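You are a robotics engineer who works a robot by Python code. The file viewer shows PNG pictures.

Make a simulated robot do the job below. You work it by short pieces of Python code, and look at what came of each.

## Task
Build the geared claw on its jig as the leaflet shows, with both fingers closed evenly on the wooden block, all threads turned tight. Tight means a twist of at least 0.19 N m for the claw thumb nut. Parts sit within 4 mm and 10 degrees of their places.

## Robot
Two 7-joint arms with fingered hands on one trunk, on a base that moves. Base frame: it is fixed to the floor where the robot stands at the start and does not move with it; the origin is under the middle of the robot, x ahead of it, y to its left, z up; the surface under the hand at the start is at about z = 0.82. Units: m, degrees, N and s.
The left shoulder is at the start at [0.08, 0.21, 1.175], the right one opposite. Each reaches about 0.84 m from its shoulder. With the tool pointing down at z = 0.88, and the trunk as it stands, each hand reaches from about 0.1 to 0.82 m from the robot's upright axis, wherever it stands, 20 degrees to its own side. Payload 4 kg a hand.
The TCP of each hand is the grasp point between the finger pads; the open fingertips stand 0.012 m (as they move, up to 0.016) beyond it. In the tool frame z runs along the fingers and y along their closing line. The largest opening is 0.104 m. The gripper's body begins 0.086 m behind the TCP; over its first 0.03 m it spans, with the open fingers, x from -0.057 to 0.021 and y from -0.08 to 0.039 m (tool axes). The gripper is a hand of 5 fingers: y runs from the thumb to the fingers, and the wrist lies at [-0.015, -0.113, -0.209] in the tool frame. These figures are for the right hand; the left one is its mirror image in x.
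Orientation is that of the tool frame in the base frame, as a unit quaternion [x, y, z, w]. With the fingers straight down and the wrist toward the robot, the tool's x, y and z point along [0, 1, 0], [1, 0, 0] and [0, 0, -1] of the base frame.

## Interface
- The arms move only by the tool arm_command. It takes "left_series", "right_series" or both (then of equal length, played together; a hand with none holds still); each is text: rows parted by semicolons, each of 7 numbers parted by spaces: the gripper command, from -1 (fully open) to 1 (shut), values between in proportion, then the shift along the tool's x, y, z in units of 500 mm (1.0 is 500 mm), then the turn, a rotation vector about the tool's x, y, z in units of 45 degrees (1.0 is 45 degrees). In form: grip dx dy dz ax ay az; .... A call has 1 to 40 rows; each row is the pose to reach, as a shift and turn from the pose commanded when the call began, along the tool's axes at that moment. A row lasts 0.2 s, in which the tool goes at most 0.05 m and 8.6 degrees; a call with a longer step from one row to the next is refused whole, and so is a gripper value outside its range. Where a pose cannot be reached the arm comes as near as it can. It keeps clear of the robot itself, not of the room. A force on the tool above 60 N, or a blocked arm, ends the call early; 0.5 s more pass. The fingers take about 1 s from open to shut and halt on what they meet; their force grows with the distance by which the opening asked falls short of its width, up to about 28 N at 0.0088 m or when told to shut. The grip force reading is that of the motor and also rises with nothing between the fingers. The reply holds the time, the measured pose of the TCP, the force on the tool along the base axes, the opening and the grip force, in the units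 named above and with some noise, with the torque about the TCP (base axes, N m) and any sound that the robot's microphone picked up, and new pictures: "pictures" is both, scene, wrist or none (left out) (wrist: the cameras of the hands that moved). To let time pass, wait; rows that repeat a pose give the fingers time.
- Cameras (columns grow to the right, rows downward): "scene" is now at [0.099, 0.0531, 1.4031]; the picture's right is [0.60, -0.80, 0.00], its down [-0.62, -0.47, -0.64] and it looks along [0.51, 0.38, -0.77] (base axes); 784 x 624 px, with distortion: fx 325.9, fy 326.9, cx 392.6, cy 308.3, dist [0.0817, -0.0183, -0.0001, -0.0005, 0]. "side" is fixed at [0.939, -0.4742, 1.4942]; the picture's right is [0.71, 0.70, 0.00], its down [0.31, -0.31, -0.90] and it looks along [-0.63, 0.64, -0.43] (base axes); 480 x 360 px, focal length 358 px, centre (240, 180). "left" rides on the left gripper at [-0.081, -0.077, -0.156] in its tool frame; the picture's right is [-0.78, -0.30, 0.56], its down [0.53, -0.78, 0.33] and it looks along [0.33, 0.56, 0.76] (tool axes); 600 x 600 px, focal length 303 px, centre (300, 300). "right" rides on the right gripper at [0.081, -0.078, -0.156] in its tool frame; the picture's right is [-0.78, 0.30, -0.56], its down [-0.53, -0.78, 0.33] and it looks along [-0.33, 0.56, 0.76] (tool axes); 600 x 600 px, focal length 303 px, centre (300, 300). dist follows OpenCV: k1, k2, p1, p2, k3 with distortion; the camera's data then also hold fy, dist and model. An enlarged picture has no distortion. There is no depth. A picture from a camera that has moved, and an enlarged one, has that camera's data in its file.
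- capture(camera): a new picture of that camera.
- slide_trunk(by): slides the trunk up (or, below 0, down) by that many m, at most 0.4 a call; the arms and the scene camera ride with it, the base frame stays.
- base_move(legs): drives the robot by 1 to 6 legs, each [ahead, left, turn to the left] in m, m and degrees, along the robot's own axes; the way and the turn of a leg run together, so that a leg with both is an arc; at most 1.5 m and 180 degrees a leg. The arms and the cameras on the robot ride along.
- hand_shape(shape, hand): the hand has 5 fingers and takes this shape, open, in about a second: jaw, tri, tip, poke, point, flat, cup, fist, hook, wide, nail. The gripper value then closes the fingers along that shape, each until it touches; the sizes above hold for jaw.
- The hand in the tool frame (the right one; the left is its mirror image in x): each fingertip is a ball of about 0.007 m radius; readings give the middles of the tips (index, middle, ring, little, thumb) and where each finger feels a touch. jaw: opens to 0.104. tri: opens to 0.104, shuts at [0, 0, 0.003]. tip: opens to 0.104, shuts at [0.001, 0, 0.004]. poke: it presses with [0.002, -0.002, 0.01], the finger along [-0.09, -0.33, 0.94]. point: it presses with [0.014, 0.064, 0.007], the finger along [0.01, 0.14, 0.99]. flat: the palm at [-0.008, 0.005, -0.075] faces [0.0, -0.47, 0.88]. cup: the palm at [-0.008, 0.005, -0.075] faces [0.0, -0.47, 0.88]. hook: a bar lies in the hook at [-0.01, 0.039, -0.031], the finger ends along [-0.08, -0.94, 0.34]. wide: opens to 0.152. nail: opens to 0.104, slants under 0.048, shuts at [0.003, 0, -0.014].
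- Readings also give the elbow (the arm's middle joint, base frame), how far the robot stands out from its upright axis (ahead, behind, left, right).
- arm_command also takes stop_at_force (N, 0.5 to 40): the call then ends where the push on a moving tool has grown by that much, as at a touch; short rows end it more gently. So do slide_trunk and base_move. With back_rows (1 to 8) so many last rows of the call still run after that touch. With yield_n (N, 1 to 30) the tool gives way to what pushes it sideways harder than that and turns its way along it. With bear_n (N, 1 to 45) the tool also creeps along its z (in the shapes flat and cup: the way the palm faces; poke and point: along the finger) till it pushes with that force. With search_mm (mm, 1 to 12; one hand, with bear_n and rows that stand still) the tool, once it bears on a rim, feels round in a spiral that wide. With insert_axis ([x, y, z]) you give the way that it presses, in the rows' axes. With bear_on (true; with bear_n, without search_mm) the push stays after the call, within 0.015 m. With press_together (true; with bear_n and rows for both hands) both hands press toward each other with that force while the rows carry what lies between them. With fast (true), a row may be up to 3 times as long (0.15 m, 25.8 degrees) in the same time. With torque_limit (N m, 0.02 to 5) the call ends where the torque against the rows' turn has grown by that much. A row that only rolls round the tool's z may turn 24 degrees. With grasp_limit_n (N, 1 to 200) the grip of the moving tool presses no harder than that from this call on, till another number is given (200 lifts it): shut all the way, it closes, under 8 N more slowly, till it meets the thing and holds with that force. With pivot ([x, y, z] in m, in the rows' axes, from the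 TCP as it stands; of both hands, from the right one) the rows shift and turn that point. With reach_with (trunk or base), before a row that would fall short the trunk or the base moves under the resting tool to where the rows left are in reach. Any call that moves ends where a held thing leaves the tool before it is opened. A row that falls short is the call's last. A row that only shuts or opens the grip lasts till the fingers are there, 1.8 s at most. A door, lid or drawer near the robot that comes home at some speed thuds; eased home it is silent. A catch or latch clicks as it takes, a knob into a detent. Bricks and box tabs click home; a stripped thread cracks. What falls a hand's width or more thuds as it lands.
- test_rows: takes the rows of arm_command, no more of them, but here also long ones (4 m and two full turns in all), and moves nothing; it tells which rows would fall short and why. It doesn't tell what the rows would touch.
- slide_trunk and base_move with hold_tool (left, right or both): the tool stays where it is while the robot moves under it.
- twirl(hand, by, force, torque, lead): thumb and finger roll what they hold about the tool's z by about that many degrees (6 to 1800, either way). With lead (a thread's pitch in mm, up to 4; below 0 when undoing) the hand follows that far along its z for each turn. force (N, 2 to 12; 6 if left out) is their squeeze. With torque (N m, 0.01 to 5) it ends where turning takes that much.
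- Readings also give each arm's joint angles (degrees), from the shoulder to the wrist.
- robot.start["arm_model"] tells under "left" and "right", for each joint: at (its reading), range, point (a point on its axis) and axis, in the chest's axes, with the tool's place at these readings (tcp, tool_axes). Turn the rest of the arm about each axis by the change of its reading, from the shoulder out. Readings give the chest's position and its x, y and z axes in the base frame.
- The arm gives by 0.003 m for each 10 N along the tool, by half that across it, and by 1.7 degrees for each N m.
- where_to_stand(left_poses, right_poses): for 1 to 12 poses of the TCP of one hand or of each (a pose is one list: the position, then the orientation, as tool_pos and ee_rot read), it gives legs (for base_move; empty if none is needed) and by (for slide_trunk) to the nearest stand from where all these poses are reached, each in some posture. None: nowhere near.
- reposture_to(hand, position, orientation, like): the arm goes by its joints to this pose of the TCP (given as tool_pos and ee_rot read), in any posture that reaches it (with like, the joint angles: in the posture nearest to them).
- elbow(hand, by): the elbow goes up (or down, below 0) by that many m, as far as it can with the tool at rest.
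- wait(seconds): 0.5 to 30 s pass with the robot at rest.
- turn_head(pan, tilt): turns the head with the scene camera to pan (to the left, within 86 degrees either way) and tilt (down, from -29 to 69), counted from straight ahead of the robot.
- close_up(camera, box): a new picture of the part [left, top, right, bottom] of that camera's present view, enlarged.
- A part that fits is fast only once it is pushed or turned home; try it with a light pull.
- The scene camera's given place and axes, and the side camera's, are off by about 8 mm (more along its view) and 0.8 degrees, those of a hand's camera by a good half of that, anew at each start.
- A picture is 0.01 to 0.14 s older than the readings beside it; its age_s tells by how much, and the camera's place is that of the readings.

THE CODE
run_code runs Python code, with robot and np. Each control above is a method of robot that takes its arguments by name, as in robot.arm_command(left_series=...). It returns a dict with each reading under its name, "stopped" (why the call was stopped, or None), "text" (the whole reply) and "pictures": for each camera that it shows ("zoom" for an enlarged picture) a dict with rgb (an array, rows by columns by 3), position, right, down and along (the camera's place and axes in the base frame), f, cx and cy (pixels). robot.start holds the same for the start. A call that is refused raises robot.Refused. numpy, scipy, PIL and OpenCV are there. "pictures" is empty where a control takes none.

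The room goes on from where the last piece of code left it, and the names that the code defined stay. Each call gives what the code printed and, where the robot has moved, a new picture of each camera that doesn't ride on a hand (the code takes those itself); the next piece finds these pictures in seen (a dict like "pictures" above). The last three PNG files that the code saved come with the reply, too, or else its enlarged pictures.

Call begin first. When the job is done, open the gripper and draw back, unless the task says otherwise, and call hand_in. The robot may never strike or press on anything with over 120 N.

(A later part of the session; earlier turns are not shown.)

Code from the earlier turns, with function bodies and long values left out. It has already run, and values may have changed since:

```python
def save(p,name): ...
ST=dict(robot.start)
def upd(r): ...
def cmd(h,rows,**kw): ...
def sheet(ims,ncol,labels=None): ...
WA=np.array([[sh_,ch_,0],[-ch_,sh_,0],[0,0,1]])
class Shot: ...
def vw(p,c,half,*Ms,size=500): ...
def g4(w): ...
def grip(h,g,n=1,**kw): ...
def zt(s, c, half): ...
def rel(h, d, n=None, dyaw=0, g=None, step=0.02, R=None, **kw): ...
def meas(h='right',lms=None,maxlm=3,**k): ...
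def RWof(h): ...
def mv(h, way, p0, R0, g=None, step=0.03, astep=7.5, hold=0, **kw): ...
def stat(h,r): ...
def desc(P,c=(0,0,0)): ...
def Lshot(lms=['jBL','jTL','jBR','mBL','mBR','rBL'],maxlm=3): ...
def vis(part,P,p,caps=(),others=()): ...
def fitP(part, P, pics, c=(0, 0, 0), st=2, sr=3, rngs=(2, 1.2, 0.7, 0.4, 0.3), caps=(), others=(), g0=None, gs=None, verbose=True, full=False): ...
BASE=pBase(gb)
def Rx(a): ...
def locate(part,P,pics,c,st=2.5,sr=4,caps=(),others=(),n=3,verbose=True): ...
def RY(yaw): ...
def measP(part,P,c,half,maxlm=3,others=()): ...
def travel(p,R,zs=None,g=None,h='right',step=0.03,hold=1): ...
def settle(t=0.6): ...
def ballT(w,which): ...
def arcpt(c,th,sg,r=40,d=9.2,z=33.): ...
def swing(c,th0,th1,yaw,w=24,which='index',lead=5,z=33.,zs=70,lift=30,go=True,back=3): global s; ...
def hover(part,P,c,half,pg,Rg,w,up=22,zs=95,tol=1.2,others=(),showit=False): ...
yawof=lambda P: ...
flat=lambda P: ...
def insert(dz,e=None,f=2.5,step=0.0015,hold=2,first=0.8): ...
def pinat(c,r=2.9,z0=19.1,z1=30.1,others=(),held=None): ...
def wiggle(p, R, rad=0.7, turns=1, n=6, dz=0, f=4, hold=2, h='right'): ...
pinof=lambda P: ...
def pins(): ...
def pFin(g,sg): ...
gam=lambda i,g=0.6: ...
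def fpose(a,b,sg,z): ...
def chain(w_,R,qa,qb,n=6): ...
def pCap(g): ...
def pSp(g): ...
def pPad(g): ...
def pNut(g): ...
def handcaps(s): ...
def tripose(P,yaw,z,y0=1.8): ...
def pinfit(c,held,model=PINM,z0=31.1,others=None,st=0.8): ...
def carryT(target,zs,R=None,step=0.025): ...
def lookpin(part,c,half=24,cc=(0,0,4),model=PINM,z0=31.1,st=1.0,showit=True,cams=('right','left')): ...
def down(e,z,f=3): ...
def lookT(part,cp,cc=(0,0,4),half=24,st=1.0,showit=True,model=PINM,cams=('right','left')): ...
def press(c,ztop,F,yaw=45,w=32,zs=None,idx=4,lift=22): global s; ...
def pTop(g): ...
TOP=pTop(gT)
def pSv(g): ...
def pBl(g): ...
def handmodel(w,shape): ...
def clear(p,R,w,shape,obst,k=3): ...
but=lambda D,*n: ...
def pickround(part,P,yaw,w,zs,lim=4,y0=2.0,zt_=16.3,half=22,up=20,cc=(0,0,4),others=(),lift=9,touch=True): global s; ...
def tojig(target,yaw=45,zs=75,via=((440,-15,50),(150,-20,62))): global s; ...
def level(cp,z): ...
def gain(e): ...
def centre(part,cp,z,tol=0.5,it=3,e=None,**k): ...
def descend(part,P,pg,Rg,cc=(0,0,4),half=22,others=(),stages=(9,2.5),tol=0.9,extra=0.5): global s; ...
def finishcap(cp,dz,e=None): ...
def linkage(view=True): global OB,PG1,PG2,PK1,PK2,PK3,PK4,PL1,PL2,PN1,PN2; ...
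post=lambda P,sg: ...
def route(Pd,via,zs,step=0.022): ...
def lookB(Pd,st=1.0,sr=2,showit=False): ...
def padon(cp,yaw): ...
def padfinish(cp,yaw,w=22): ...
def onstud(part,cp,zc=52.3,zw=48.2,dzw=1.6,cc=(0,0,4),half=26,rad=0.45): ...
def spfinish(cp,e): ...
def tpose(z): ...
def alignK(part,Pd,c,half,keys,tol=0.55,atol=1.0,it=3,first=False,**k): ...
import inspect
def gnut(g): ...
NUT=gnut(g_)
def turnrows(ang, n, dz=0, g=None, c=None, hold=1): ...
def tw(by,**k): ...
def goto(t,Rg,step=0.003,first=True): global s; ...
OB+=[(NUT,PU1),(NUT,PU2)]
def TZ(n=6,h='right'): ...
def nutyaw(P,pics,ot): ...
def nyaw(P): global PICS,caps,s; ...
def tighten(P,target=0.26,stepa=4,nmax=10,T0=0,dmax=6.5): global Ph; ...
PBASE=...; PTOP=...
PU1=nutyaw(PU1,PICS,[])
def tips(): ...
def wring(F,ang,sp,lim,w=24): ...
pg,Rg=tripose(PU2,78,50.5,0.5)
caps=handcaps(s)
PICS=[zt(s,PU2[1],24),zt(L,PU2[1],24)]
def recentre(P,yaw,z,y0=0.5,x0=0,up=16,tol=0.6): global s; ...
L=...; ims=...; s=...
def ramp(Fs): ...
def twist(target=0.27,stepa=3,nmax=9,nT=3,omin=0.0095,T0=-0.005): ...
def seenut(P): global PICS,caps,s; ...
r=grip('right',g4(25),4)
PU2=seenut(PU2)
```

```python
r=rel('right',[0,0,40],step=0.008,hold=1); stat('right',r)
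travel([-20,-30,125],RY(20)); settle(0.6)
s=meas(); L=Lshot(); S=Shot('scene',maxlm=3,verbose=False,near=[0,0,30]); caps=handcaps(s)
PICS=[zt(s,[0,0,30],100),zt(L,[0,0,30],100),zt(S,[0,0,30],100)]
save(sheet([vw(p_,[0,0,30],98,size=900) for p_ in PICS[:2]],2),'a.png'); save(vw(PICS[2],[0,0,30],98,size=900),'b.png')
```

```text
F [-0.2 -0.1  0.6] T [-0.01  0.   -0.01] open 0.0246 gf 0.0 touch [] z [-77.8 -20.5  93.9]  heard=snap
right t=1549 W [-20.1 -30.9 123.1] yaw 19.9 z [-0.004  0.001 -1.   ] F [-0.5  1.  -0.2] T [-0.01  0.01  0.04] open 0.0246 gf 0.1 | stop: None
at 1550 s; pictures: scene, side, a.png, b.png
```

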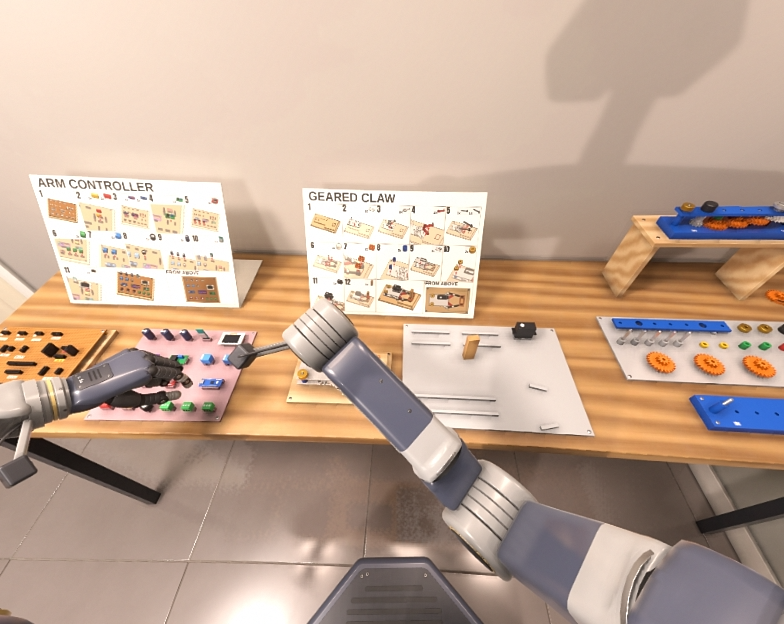

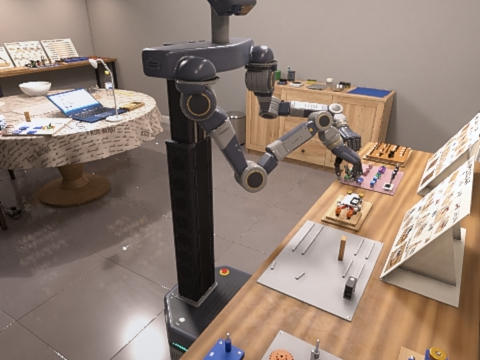

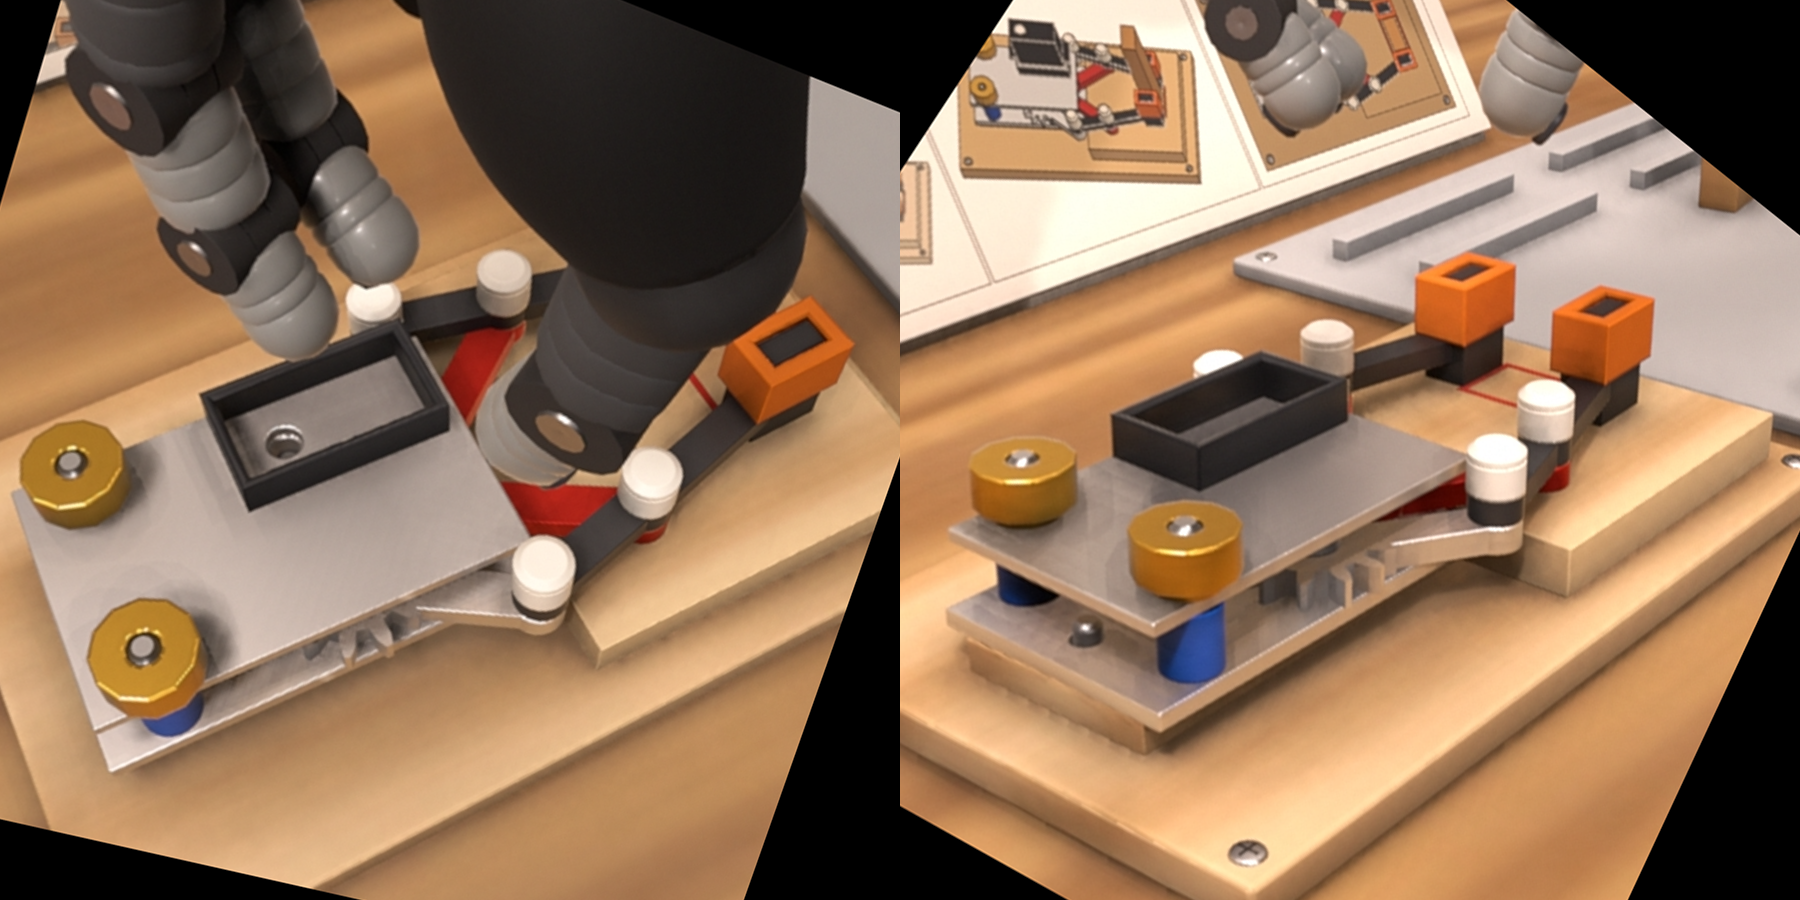

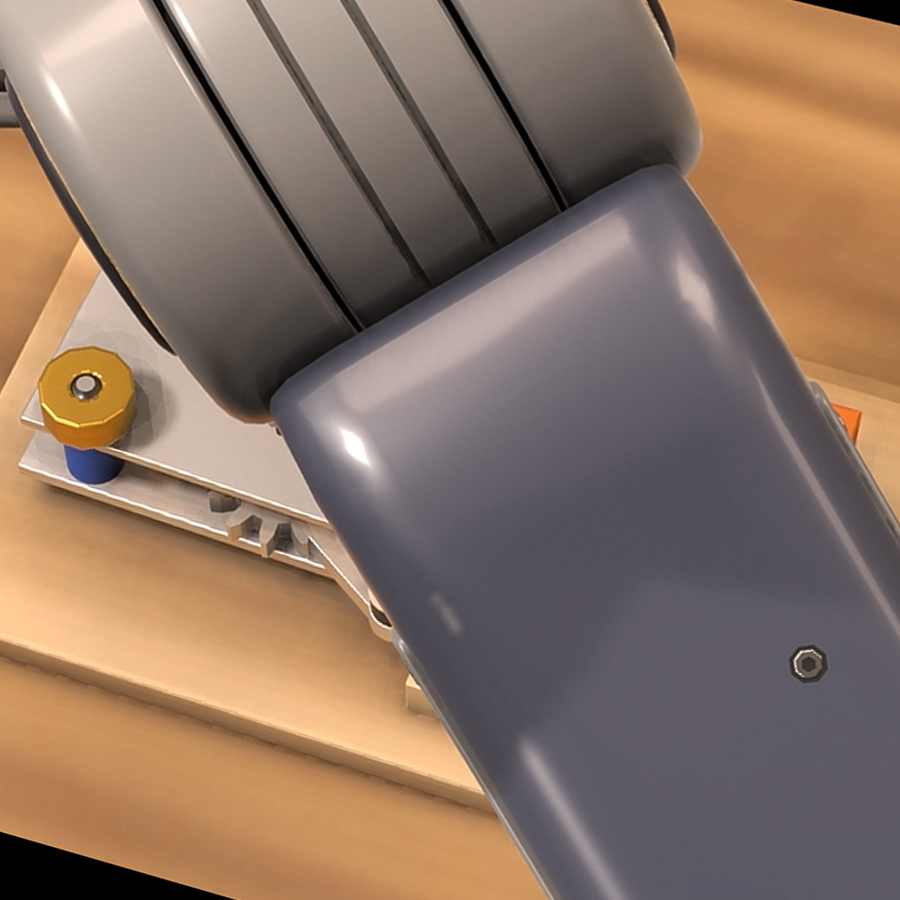

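```python
names=['base','gear1','gear2','link1','link2','fin1','fin2','cap1','cap2','cap3','cap4','pad1','pad2','sp1','sp2','top','nut1','nut2']
CC={'base':(-40,0,0),'fin1':(35,-8,3),'fin2':(35,8,3),'top':(-40,0,2)}
OB[17]=(NUT,PU2)
def resurvey(idx,st=(1.5,1.5,1.0),sr=(0.7,0.7,3),n=3):
    for k in idx:
        pa,P=OB[k]; c=CC.get(names[k],(0,0,4)); ot=[o for j,o in enumerate(OB) if j!=k]
        Q=locate(pa,P,PICS,c,st,sr,caps,ot,verbose=False,n=n); sc=fitP(pa,Q,PICS,c,0.1,0.1,(0.35,),caps,ot,verbose=False,full=True)[2]
        print('%6s'%names[k],desc(Q),'moved',(Q[1]-P[1]).round(1),'%.2f'%sc); OB[k]=(pa,Q)
def showall(c=(0,0,30),half=98,size=900,name='a.png'):
    save(sheet([vw(p_,c,half,np.vstack([vis(pa,P,p_,caps,[o for o in OB if o[1] is not P]) for pa,P in OB]),size=size) for p_ in PICS],len(PICS)),name)
travel([-30,20,135],RY(20)); settle(0.6)
s=meas(); L=Lshot(); caps=handcaps(s); PICS=[zt(s,[0,0,30],100),zt(L,[0,0,30],100)]
resurvey([0,15,16,17,7,8,9,10,11,12,13,14,5,6,3,4,1,2]); showall()
```

```text
right t=1551 W [-29.5  18.7 138.1] yaw 20.0 z [ 0.    -0.003 -1.   ] F [ 0.5 -0.  -0.2] T [ 0.02  0.01 -0.03] open 0.0246 gf 0.0 | stop: None
  base at [-0.23 -1.27 18.67] yaw -1.16 up [0.005 0.    1.   ] moved [-0.7 -1.4 -0.4] 0.53
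   top at [-0.37 -0.95 33.63] yaw -1.38 up [-0.    -0.012  1.   ] moved [-0.  -1.1 -0.2] 0.48
  nut1 at [-73.75  22.45  38.71] yaw 12.41 up [-0.006  0.003  1.   ] moved [-0.   0.3 -0.8] 0.58
  nut2 at [-74.72 -21.67  39.21] yaw 28.38 up [-0.019 -0.018  1.   ] moved [ 0.1  0.2 -0.3] 0.55
  cap1 at [30.36 31.06 32.48] yaw -0.90 up [-0.043 -0.018  0.999] moved [-0.   1.3  0. ] 0.43
  cap2 at [ 0.33 37.58 32.47] yaw -1.04 up [-0.022 -0.019  1.   ] moved [-0.7  0.7  0.1] 0.60
  cap3 at [ 32.1  -29.49  32.38] yaw -1.01 up [-0.048 -0.008  0.999] moved [2.7 3.9 0. ] 0.53
  cap4 at [  1.86 -37.46  32.14] yaw -1.86 up [-0.032 -0.003  0.999] moved [ 3.   2.5 -0.1] 0.51
  pad1 at [72.19 21.17 31.77] yaw 1.82 up [-0.    -0.003  1.   ] moved [-0.8  2.5  0.1] 0.60
  pad2 at [ 73.09 -18.01  31.76] yaw 2.50 up [-0.004 -0.01   1.   ] moved [1.9 5.8 0.1] 0.67
   sp1 at [-74.01  22.06  19.4 ] yaw -8.18 up [-0.003  0.03   1.   ] moved [-0.2  0.2 -0.1] 0.82
   sp2 at [-75.02 -22.32  19.27] yaw -1.41 up [0.008 0.041 0.999] moved [-0.2 -0.5 -0.3] 0.66
  fin1 at [ 0.03 37.62 26.32] yaw 1.03 up [ 0.013 -0.009  1.   ] moved [-0.2  0.5  0.7] 0.47
  fin2 at [  1.42 -37.67  25.93] yaw 1.60 up [ 0.003 -0.01   1.   ] moved [2.3 2.5 0.3] 0.46
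 link1 at [-0.13  7.8  19.43] yaw 38.19 up [ 0.015 -0.042  0.999] moved [ 2.   1.3 -0.1] 0.57
 link2 at [ -0.44 -10.15  19.52] yaw -31.27 up [-0.02  -0.028  0.999] moved [ 2.3 -1.  -0.1] 0.46
 gear1 at [-32.35  14.09  19.65] yaw 35.64 up [0.    0.003 1.   ] moved [-0.2  0.1  0. ] 0.56
 gear2 at [-32.14 -15.93  19.8 ] yaw -33.33 up [-0.01 -0.01  1.  ] moved [ 0.6 -0.3  0.1] 0.48
at 1552 s; pictures: scene, side, a.png
```

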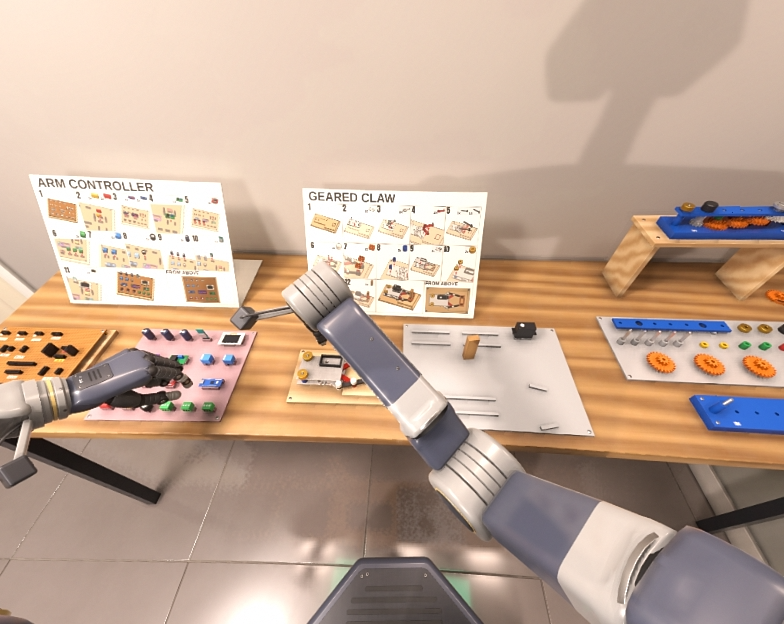

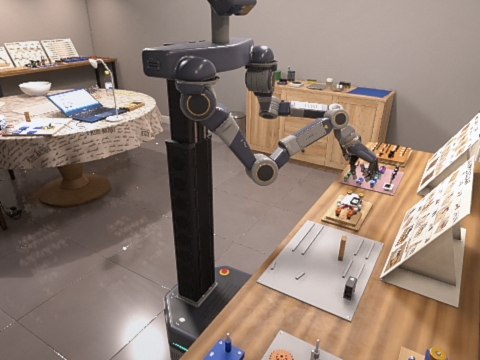

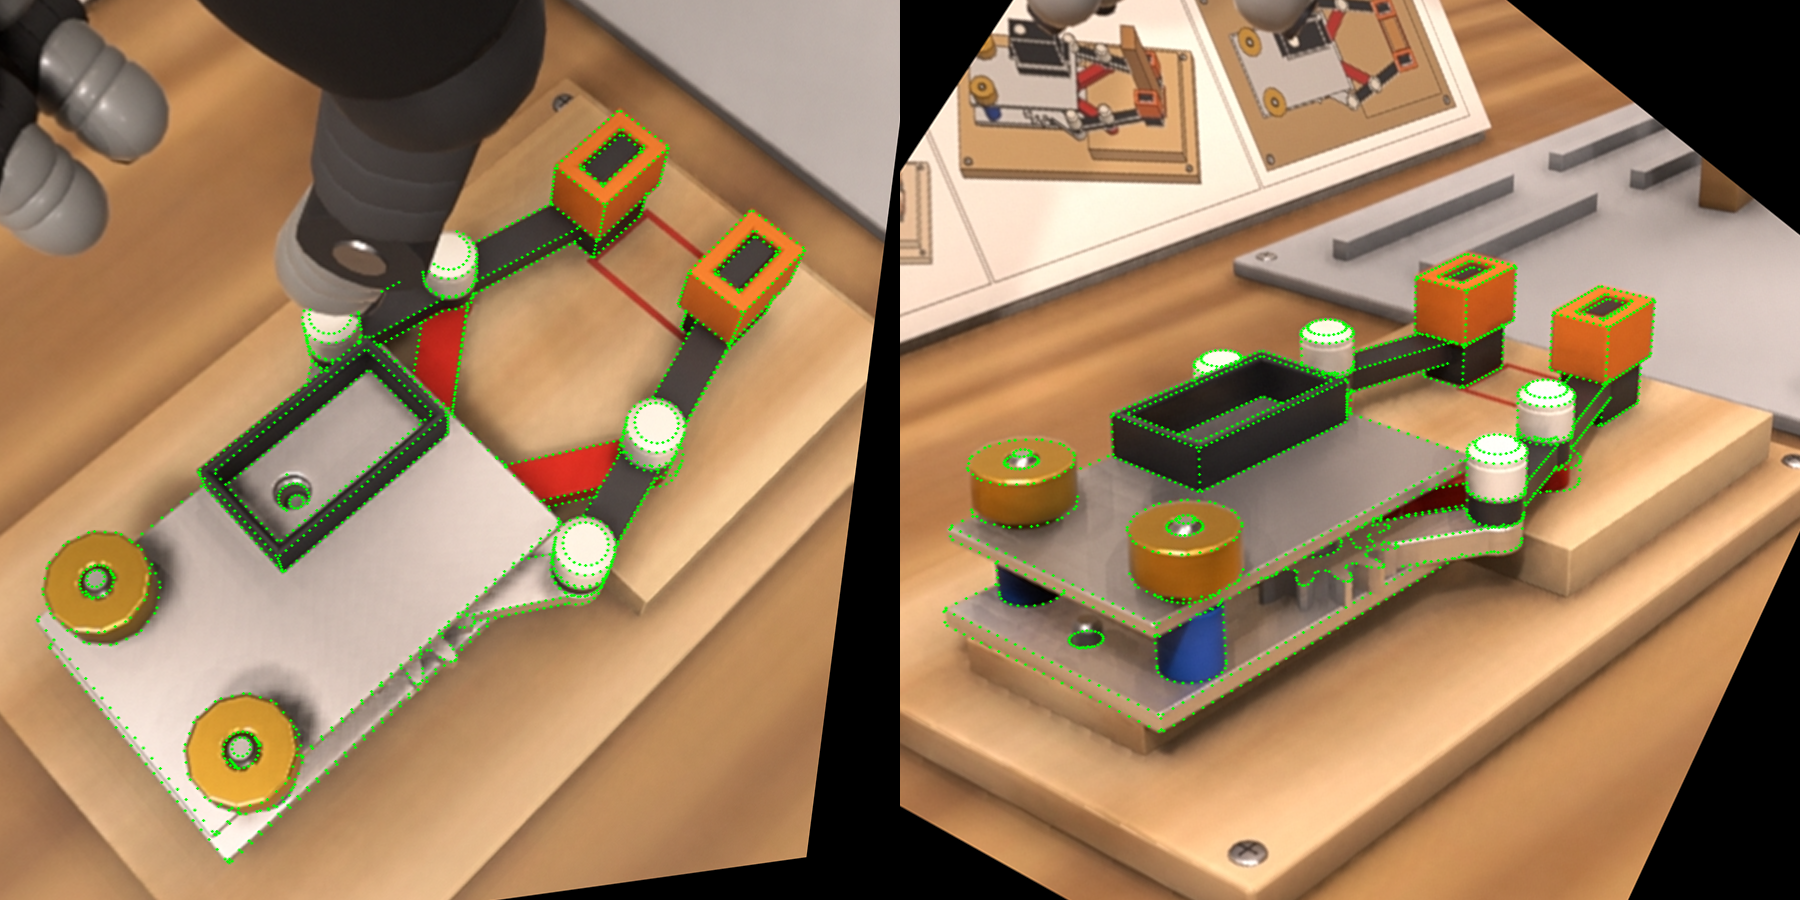

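```python
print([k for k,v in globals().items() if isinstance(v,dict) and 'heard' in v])
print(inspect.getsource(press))
travel([150,-40,130],RY(20)); settle(0.6)
ims=[]
for box in ([303,186,397,254],[393,186,488,254],[303,248,397,320],[393,248,488,320]):
    z=robot.close_up(camera='scene',box=box)['pictures']['zoom']; ims.append(z['rgb'])
print([i.shape for i in ims]); save(sheet(ims,2),'a.png')
```

```text
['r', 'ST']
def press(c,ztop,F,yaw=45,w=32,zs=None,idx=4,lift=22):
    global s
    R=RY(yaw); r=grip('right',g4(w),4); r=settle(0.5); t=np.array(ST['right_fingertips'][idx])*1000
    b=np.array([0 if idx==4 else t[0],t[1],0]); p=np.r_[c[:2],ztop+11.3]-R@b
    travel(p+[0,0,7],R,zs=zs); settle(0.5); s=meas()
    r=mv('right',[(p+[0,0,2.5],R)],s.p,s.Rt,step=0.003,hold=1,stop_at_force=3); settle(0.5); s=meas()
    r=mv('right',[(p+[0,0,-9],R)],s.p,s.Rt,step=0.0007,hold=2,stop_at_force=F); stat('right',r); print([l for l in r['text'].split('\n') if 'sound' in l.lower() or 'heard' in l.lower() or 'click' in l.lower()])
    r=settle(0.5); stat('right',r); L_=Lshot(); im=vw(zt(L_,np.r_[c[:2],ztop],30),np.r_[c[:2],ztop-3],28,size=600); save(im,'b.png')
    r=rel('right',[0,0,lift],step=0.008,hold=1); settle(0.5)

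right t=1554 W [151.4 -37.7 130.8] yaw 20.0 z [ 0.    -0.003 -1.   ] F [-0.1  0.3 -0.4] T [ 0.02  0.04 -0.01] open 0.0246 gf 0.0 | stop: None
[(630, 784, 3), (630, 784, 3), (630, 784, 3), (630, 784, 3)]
at 1554 s; pictures: scene, side, a.png
```

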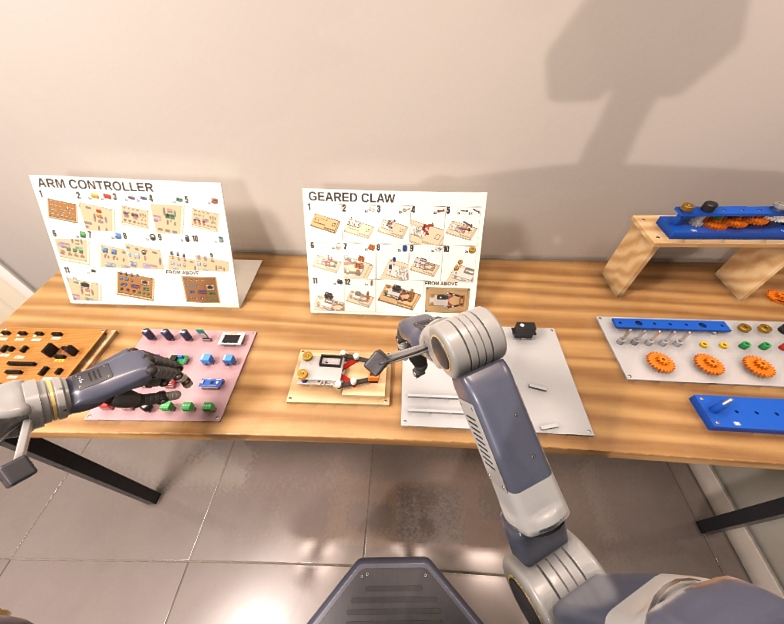

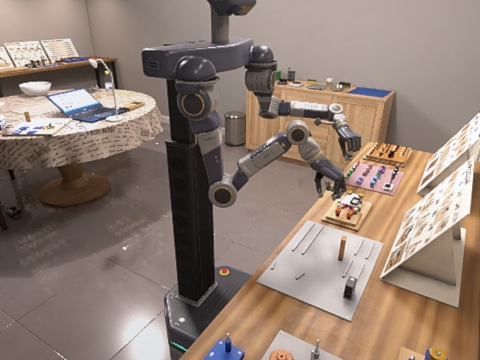

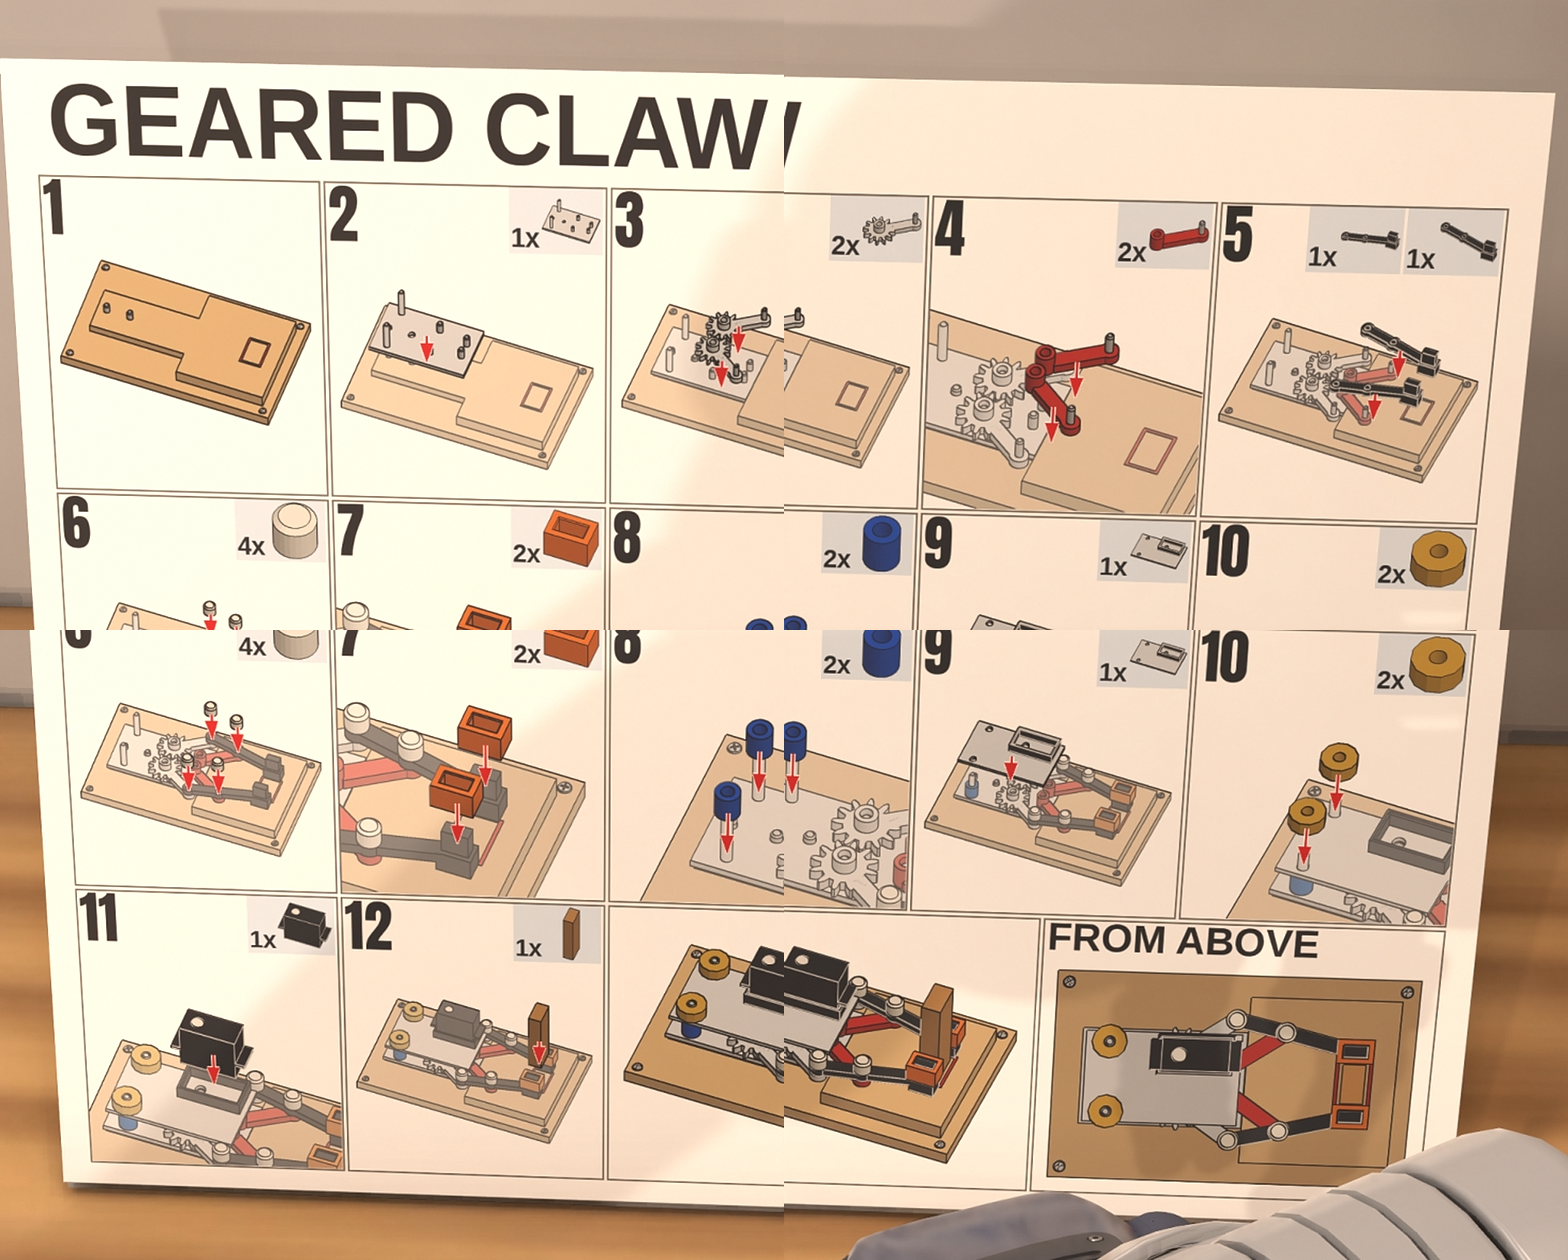

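```python
HEARD=[]
_upd0=upd
def upd(r):
    if r.get('heard'): HEARD.append((r.get('clock'),r['heard'])); print('   >>> heard',r['heard'],'at',r.get('clock'))
    ST.pop('right_touch',None); ST.pop('left_touch',None)
    return _upd0(r)
def RT(yaw,tilt):
    R=RY(yaw)@Rx(tilt)
    return R
print((RT(60,-3)@np.array([0,-14,0])).round(2),(RT(60,3)@np.array([0,-14,0])).round(2))
def recentre(P,R,z,y0=0.5,x0=0,up=16,lift=True):
    global s
    pg=np.r_[(P[1]-R@np.array([x0,y0,3.5]))[:2],z]
    r=mv('right',([(s.p+[0,0,up],s.Rt)] if lift else [])+[(pg+[0,0,up],R)],s.p,s.Rt,step=0.005,hold=1,stop_at_force=3); settle(0.5); s=measP(NUT,P,(0,0,4),24,others=OB[:16])
    for dz in (8,4):
        r=mv('right',[(np.r_[s.p[:2]-gain(s.p-pg),pg[2]+dz],R)],s.p,s.Rt,step=0.002,hold=1,stop_at_force=2.5); settle(0.5); s=measP(NUT,P,(0,0,4),24,others=OB[:16])
    r=mv('right',[(np.r_[s.p[:2]-0.6*gain(s.p-pg),pg[2]+0.3],R)],s.p,s.Rt,step=0.0008,hold=2,stop_at_force=1.5); r=settle(0.5); stat('right',r); s=measP(NUT,P,(0,0,4),24,others=OB[:16]); print('   at',(s.p-pg).round(2))
travel(np.r_[PU2[1][:2],88],RY(68),zs=110); s=meas(); PU2=seenut(PU2)
```

```text
[12.11 -6.99 -0.73] [12.11 -6.99  0.73]
right t=1558 W [-74.  -23.   86.5] yaw 67.9 z [ 0.003  0.001 -1.   ] F [-0.1 -1.5 -1.1] T [-0.02  0.    0.  ] open 0.0246 gf 0.1 | stop: None
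  nut [-74.81 -21.81  39.34] yaw mod 30: 28.4 [0.78 0.77 0.76 0.72 0.66 0.6 ]
[-72.65 -22.14  87.04] 67.9
at 1558 s; pictures: scene, side, a.png
```

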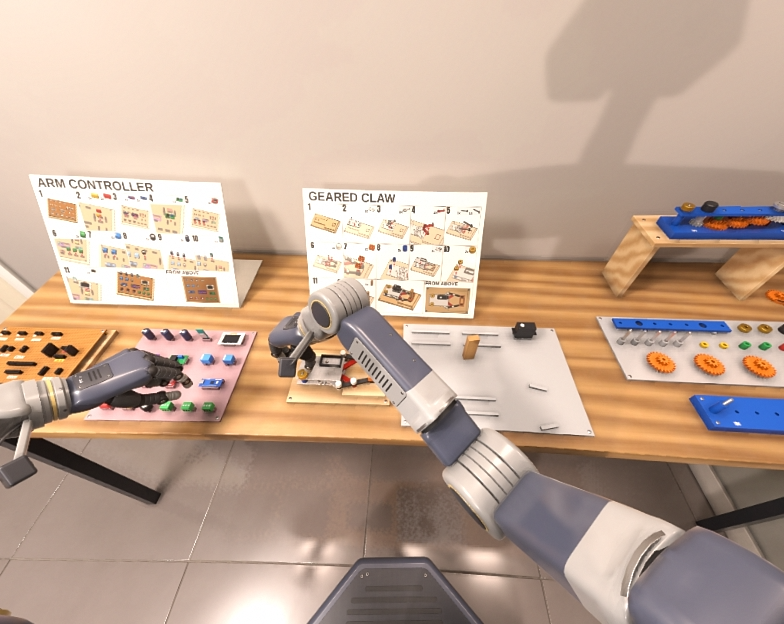

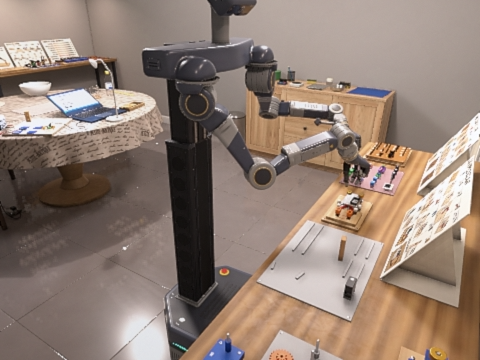

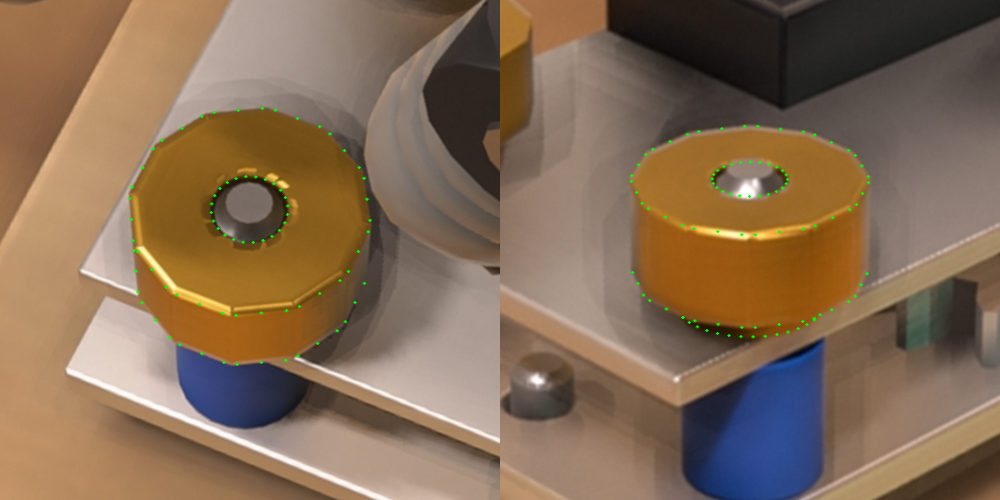

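```python
recentre(PU2,RT(66,-3),49.7,y0=0.3,lift=False)
for F in (4,7,10,13,16,19,22):
    r=grip('right',1,2,grasp_limit_n=F); stat('right',r); print('   tips',tips())
    if ST['right_opening']<0.0095: break
r=settle(1.0); stat('right',r); print('   tips',tips())
s=meas(); L=Lshot(); print(s.p); save(sheet([vw(zt(S_,PU2[1],26),PU2[1]+[0,0,2],24,size=550) for S_ in (s,L)],2),'a.png')
```

```text
measP ['jBL'] part seen off by [-0.02 -0.11 -0.12] score 0.85
  measP ['jBL'] part seen off by [-0.12 -0.21 -0.2 ] score 0.83
  measP ['jBL'] part seen off by [ 0.04 -0.06 -0.09] score 0.86
  F [-0.4  0.3  0.2] T [ 0.01  0.01 -0.01] open 0.0246 gf 0.1 touch [] z [-74.5 -21.3  51.2] 
  measP ['jBL'] part seen off by [-0.01 -0.2  -0.19] score 0.84
   at [-0.68  0.26  0.74]
  F [ 0.2 -0.2  0.2] T [-0.01  0.02  0.01] open 0.0116 gf 4.0 touch [(0, [5.2, 8.5, 4.2]), (1, [-5.2, 9.6, 3.9]), (4, [-0.2, -8.8, 2.7])] z [-74.3 -21.4  51.3] 
   tips [[9.6, 13.2, 2.8], [-8.7, 13.7, 4.1], [0.4, -14.7, 3.8]]
  F [ 0.7 -0.4  0. ] T [-0.01 -0.01  0.01] open 0.0121 gf 6.9 touch [(0, [5.1, 9.5, 4.1]), (1, [-4.9, 9.4, 4.5]), (4, [0.5, -9.3, 3.1])] z [-74.3 -21.3  51.1] 
   tips [[9.5, 11.9, 4.0], [-8.7, 13.7, 4.1], [0.4, -14.7, 3.8]]
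  F [ 0.9 -0.1  0. ] T [0.01 0.01 0.01] open 0.012 gf 10.3 touch [(0, [7.0, 8.5, 4.1]), (1, [-4.1, 9.1, 3.9]), (4, [0.8, -9.0, 2.9])] z [-73.4 -22.3  50.4] 
   tips [[9.5, 11.9, 4.0], [-8.7, 13.7, 4.1], [0.5, -13.9, 2.5]]
  F [ 0.9 -0.4 -0.1] T [-0.03 -0.03  0.  ] open 0.0114 gf 13.1 touch [(0, [5.0, 8.2, 4.1]), (1, [-5.9, 9.2, 3.0]), (4, [-0.2, -9.1, 2.8])] z [-73.6 -22.6  50.3] 
   tips [[9.5, 11.9, 4.0], [-8.7, 12.1, 4.0], [0.5, -13.9, 2.5]]
  F [ 1.1 -0.7 -0.1] T [-0.01 -0.04 -0.01] open 0.0112 gf 16.0 touch [(0, [5.9, 7.8, 4.1]), (1, [-6.8, 9.0, 3.9]), (4, [-0.6, -8.4, 2.0])] z [-73.4 -22.5  50.3] 
   tips [[8.4, 11.4, 4.7], [-8.6, 12.0, 3.2], [0.5, -13.9, 2.5]]
  F [ 1.4 -0.8  0.6] T [0.06 0.02 0.01] open 0.0102 gf 18.9 touch [(0, [6.4, 9.2, 4.4]), (1, [-4.7, 10.7, 5.9]), (4, [0.8, -9.0, 2.3])] z [-72.9 -22.2  50.4] 
   tips [[8.7, 11.8, 3.9], [-9.5, 13.1, 3.3], [1.3, -13.2, 3.2]]
  F [ 2.4 -0.1 -0.1] T [ 0.07 -0.02 -0.01] open 0.01 gf 21.5 touch [(0, [7.2, 7.6, 3.7]), (1, [-4.7, 9.4, 6.5]), (4, [1.1, -9.0, 2.8])] z [-73.  -22.2  50.3] 
   tips [[9.7, 10.5, 3.8], [-9.4, 12.2, 3.7], [1.3, -13.2, 3.2]]
  F [2.2 0.7 0. ] T [-0.01  0.   -0.04] open 0.0093 gf 22.1 touch [(0, [7.6, 8.2, 3.8]), (1, [-4.4, 8.9, 6.0]), (4, [1.3, -9.3, 3.7])] z [-73.1 -22.1  50.4] 
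   tips [[9.7, 10.5, 3.8], [-9.4, 12.2, 3.7], [1.3, -13.2, 3.2]]
[-73.8973 -22.0843  50.9853]
at 1572 s; pictures: scene, side, a.png
```

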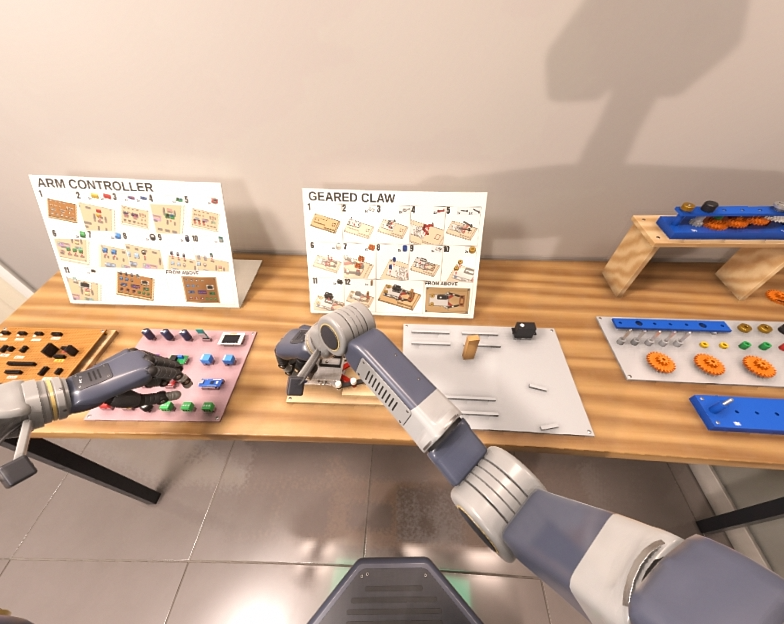

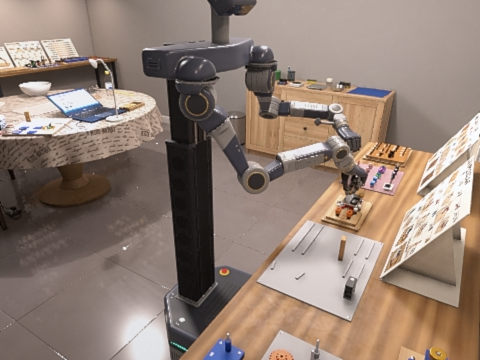

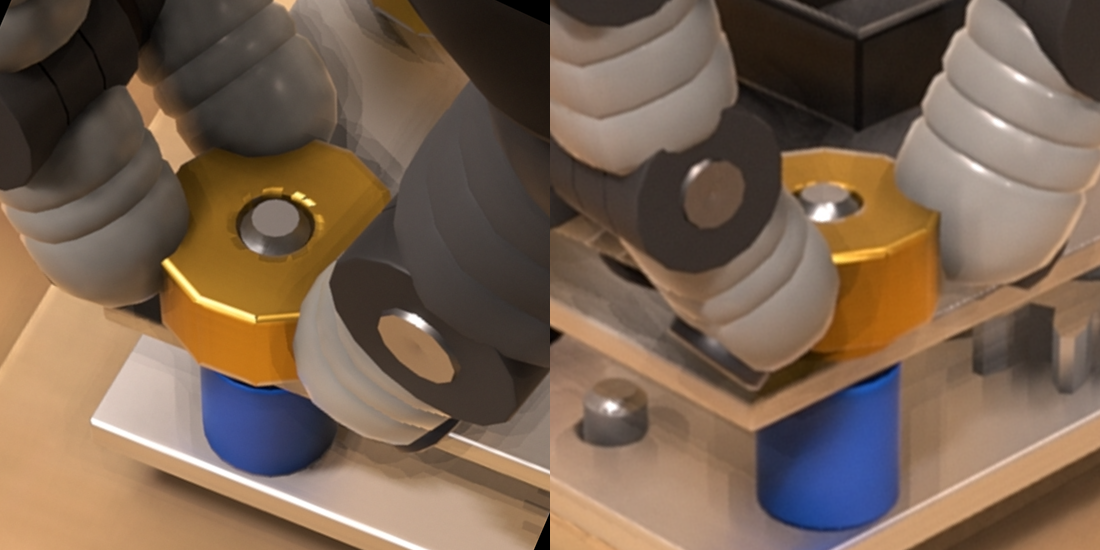

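```python
def vrow(a,g=1):
    v=s.Rt.T@np.array([0,0,-1.0])*a/45; return [g,0,0,0,*v]
def twist(P,target=0.25,stepa=3,nmax=8,nT=2,omin=0.0075,T0=-0.005):
    tot=0; log=[]
    for i in range(nmax):
        r=cmd('right',[vrow(stepa)]); tot+=stepa; t1=(np.array(r['right_ft_torque'])@WA)[2]
        T,F=TZ(nT); tz=(T[2]*nT+t1)/(nT+1)-T0; log.append(tz); P,sc=nyaw(P)
        print('  turned',tot,'Tz %.3f'%tz,'Txy',T[:2].round(2),'F',F.round(1),'open',ST['right_opening'],'gf',ST['right_grasp_force'],tips(),'nut',P[1].round(1),'%.1f (%.2f)'%(np.degrees(np.arctan2(P[0][1,0],P[0][0,0])),sc),r['stopped'] or '')
        if tz>=target or np.linalg.norm(F)>8 or ST['right_opening']<omin or (len(log)>1 and tz>0.17 and tz-log[-2]<0.012): break
    return P,log
def letgo(back=5,w=25):
    r=cmd('right',[vrow(-back)]); stat('right',r)
    r=grip('right',1,1,grasp_limit_n=5); r=grip('right',g4(w),4); stat('right',r)
PU2,log=twist(PU2); letgo(4 if log[-1]>0.1 else 0.01); PU2=seenut(PU2)
```

```text
turned 3 Tz 0.005 Txy [0.04 0.01] F [0.9 0.6 0.8] open 0.0093 gf 21.9 [[9.7, 10.5, 3.8], [-7.8, 13.3, 3.5], [0.3, -12.8, 3.7]] nut [-74.8 -21.5  39.4] 29.0 (0.81) 
  turned 6 Tz 0.072 Txy [ 0.   -0.02] F [ 2.7 -1.3  0. ] open 0.0096 gf 21.4 [[9.7, 10.5, 3.8], [-9.2, 12.2, 2.5], [0.3, -12.8, 3.7]] nut [-74.9 -21.6  39.4] 28.9 (0.87) 
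  turned 9 Tz 0.152 Txy [-0.01 -0.01] F [ 1.  -2.3  0.2] open 0.0096 gf 21.9 [[9.7, 10.5, 3.8], [-9.2, 12.2, 2.5], [-1.5, -13.4, 3.3]] nut [-74.9 -21.7  39.4] 28.9 (0.88) 
  turned 12 Tz 0.202 Txy [0.02 0.02] F [ 0.8 -2.7  0. ] open 0.0095 gf 22.0 [[8.4, 10.3, 4.2], [-9.8, 12.6, 5.0], [-1.5, -13.4, 3.3]] nut [-75.  -21.6  39.4] 28.7 (0.87) 
  turned 15 Tz 0.255 Txy [-0.02 -0.01] F [ 1.2 -2.5  0.2] open 0.0096 gf 22.0 [[8.4, 10.3, 4.2], [-9.8, 12.6, 5.0], [-2.0, -12.4, 2.6]] nut [-75.  -21.6  39.4] 30.5 (0.88) 
  F [ 2.3 -2.2 -0.8] T [-0.02  0.    0.17] open 0.0095 gf 22.0 touch [(0, [6.5, 8.9, 3.4]), (1, [-6.5, 8.0, 2.8]), (4, [1.6, -8.9, 2.8])] z [-74.  -21.5  49.8] 
  F [-0.  -0.6 -0.2] T [-0.02  0.01 -0.03] open 0.0244 gf 0.0 touch [] z [-74.1 -20.5  50.7] 
  nut [-74.86 -21.9   39.39] yaw mod 30: 28.6 [0.76 0.76 0.74 0.72 0.7  0.62]
[-74.47 -21.57  51.26] 55.1
at 1582 s; pictures: scene, side, a.png
```

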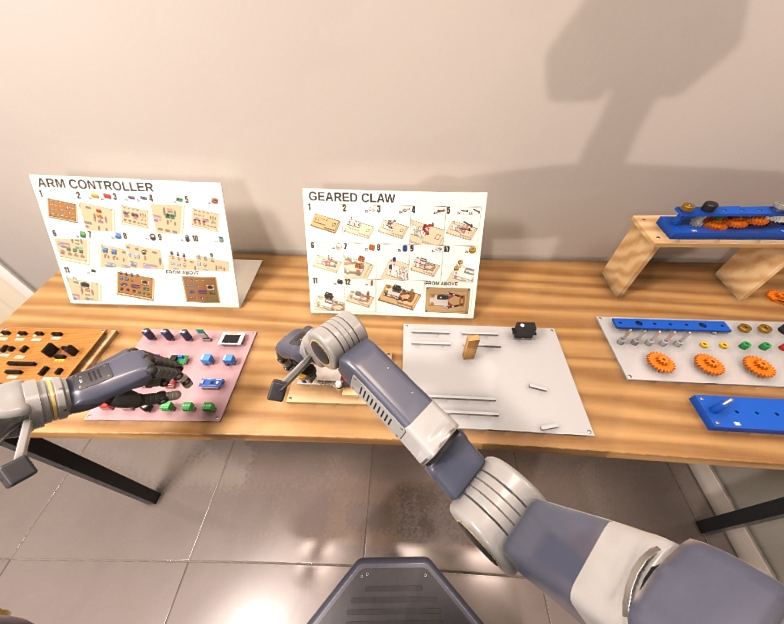

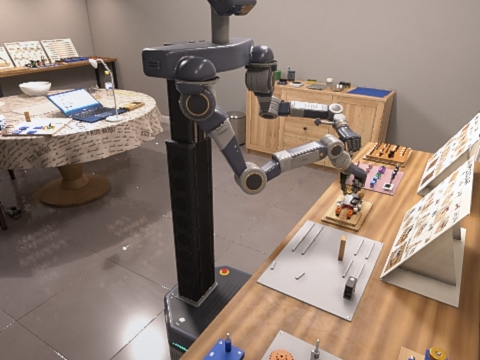

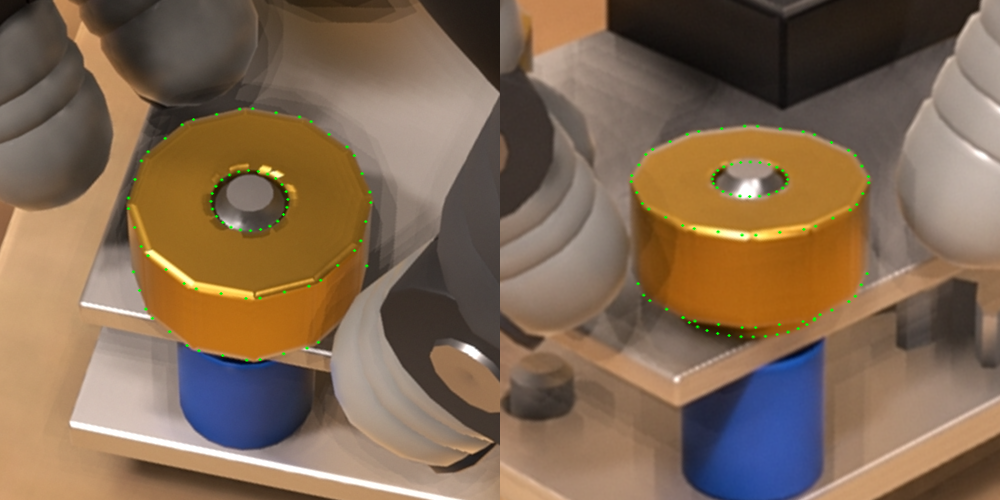

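```python
r=rel('right',[0,0,30],step=0.006,hold=1); settle(0.5); s=meas()
OB[17]=(NUT,PU2); PU1=OB[16][1]; PTOP=OB[15][1]
JO={'top':(TOP,PTOP),'nutnear':(NUT,PU2)}
for yaw in (60,55,50,40,30,20): print(yaw,clear(np.r_[PU1[1][:2],50.2],RT(yaw,3),12,'tri',JO),clear(np.r_[PU1[1][:2],50.2],RT(yaw,3),24,'tri',JO))
r=mv('right',[(np.r_[PU1[1][:2],82],RY(50))],s.p,s.Rt,step=0.008,hold=1)
PU1=seenut((PU1[0],np.r_[PU1[1][:2],39.5]))
recentre(PU1,RT(50,3),49.8,y0=0.3,lift=False)
s=meas(); L=Lshot(); print(s.p); save(sheet([vw(zt(S_,PU1[1],32),PU1[1]+[0,0,2],30,size=550) for S_ in (s,L)],2),'a.png')
```

```text
60 [('top', 1.0), ('nutnear', 11.3)] [('top', 0.4), ('nutnear', 14.4)]
55 [('top', 0.9), ('nutnear', 10.2)] [('top', 0.8), ('nutnear', 12.9)]
50 [('top', 1.1), ('nutnear', 9.1)] [('top', 0.7), ('nutnear', 11.3)]
40 [('top', 1.1), ('nutnear', 6.8)] [('top', 0.7), ('nutnear', 8.0)]
30 [('top', 1.0), ('nutnear', 4.5)] [('top', 0.7), ('nutnear', 4.6)]
20 [('top', 1.0), ('nutnear', 1.3)] [('nutnear', 0.5), ('top', 0.9)]
  nut [-73.73  22.16  39.47] yaw mod 30: 12.4 [0.81 0.8  0.8  0.79 0.68 0.64]
[-73.98  21.43  81.98] 50.0
  measP ['jBL', 'rTL', 'mTL'] part seen off by [-0.04 -0.05 -0.05] score 0.89
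  measP ['jBL', 'rTL', 'mTL'] part seen off by [-0.09 -0.09 -0.08] score 0.88
  measP ['jBL', 'mTL'] part seen off by [-0.07 -0.1  -0.09] score 0.85
  F [ 0.5 -0.2 -0. ] T [-0.04 -0.    0.  ] open 0.0244 gf 0.0 touch [] z [-72.4  22.8  50. ] 
  measP ['jBL', 'mTL'] part seen off by [-0.02 -0.05 -0.05] score 0.86
   at [ 0.59 -0.08  0.48]
[-73.0676  21.9569  50.2332]
at 1593 s; pictures: scene, side, a.png
```

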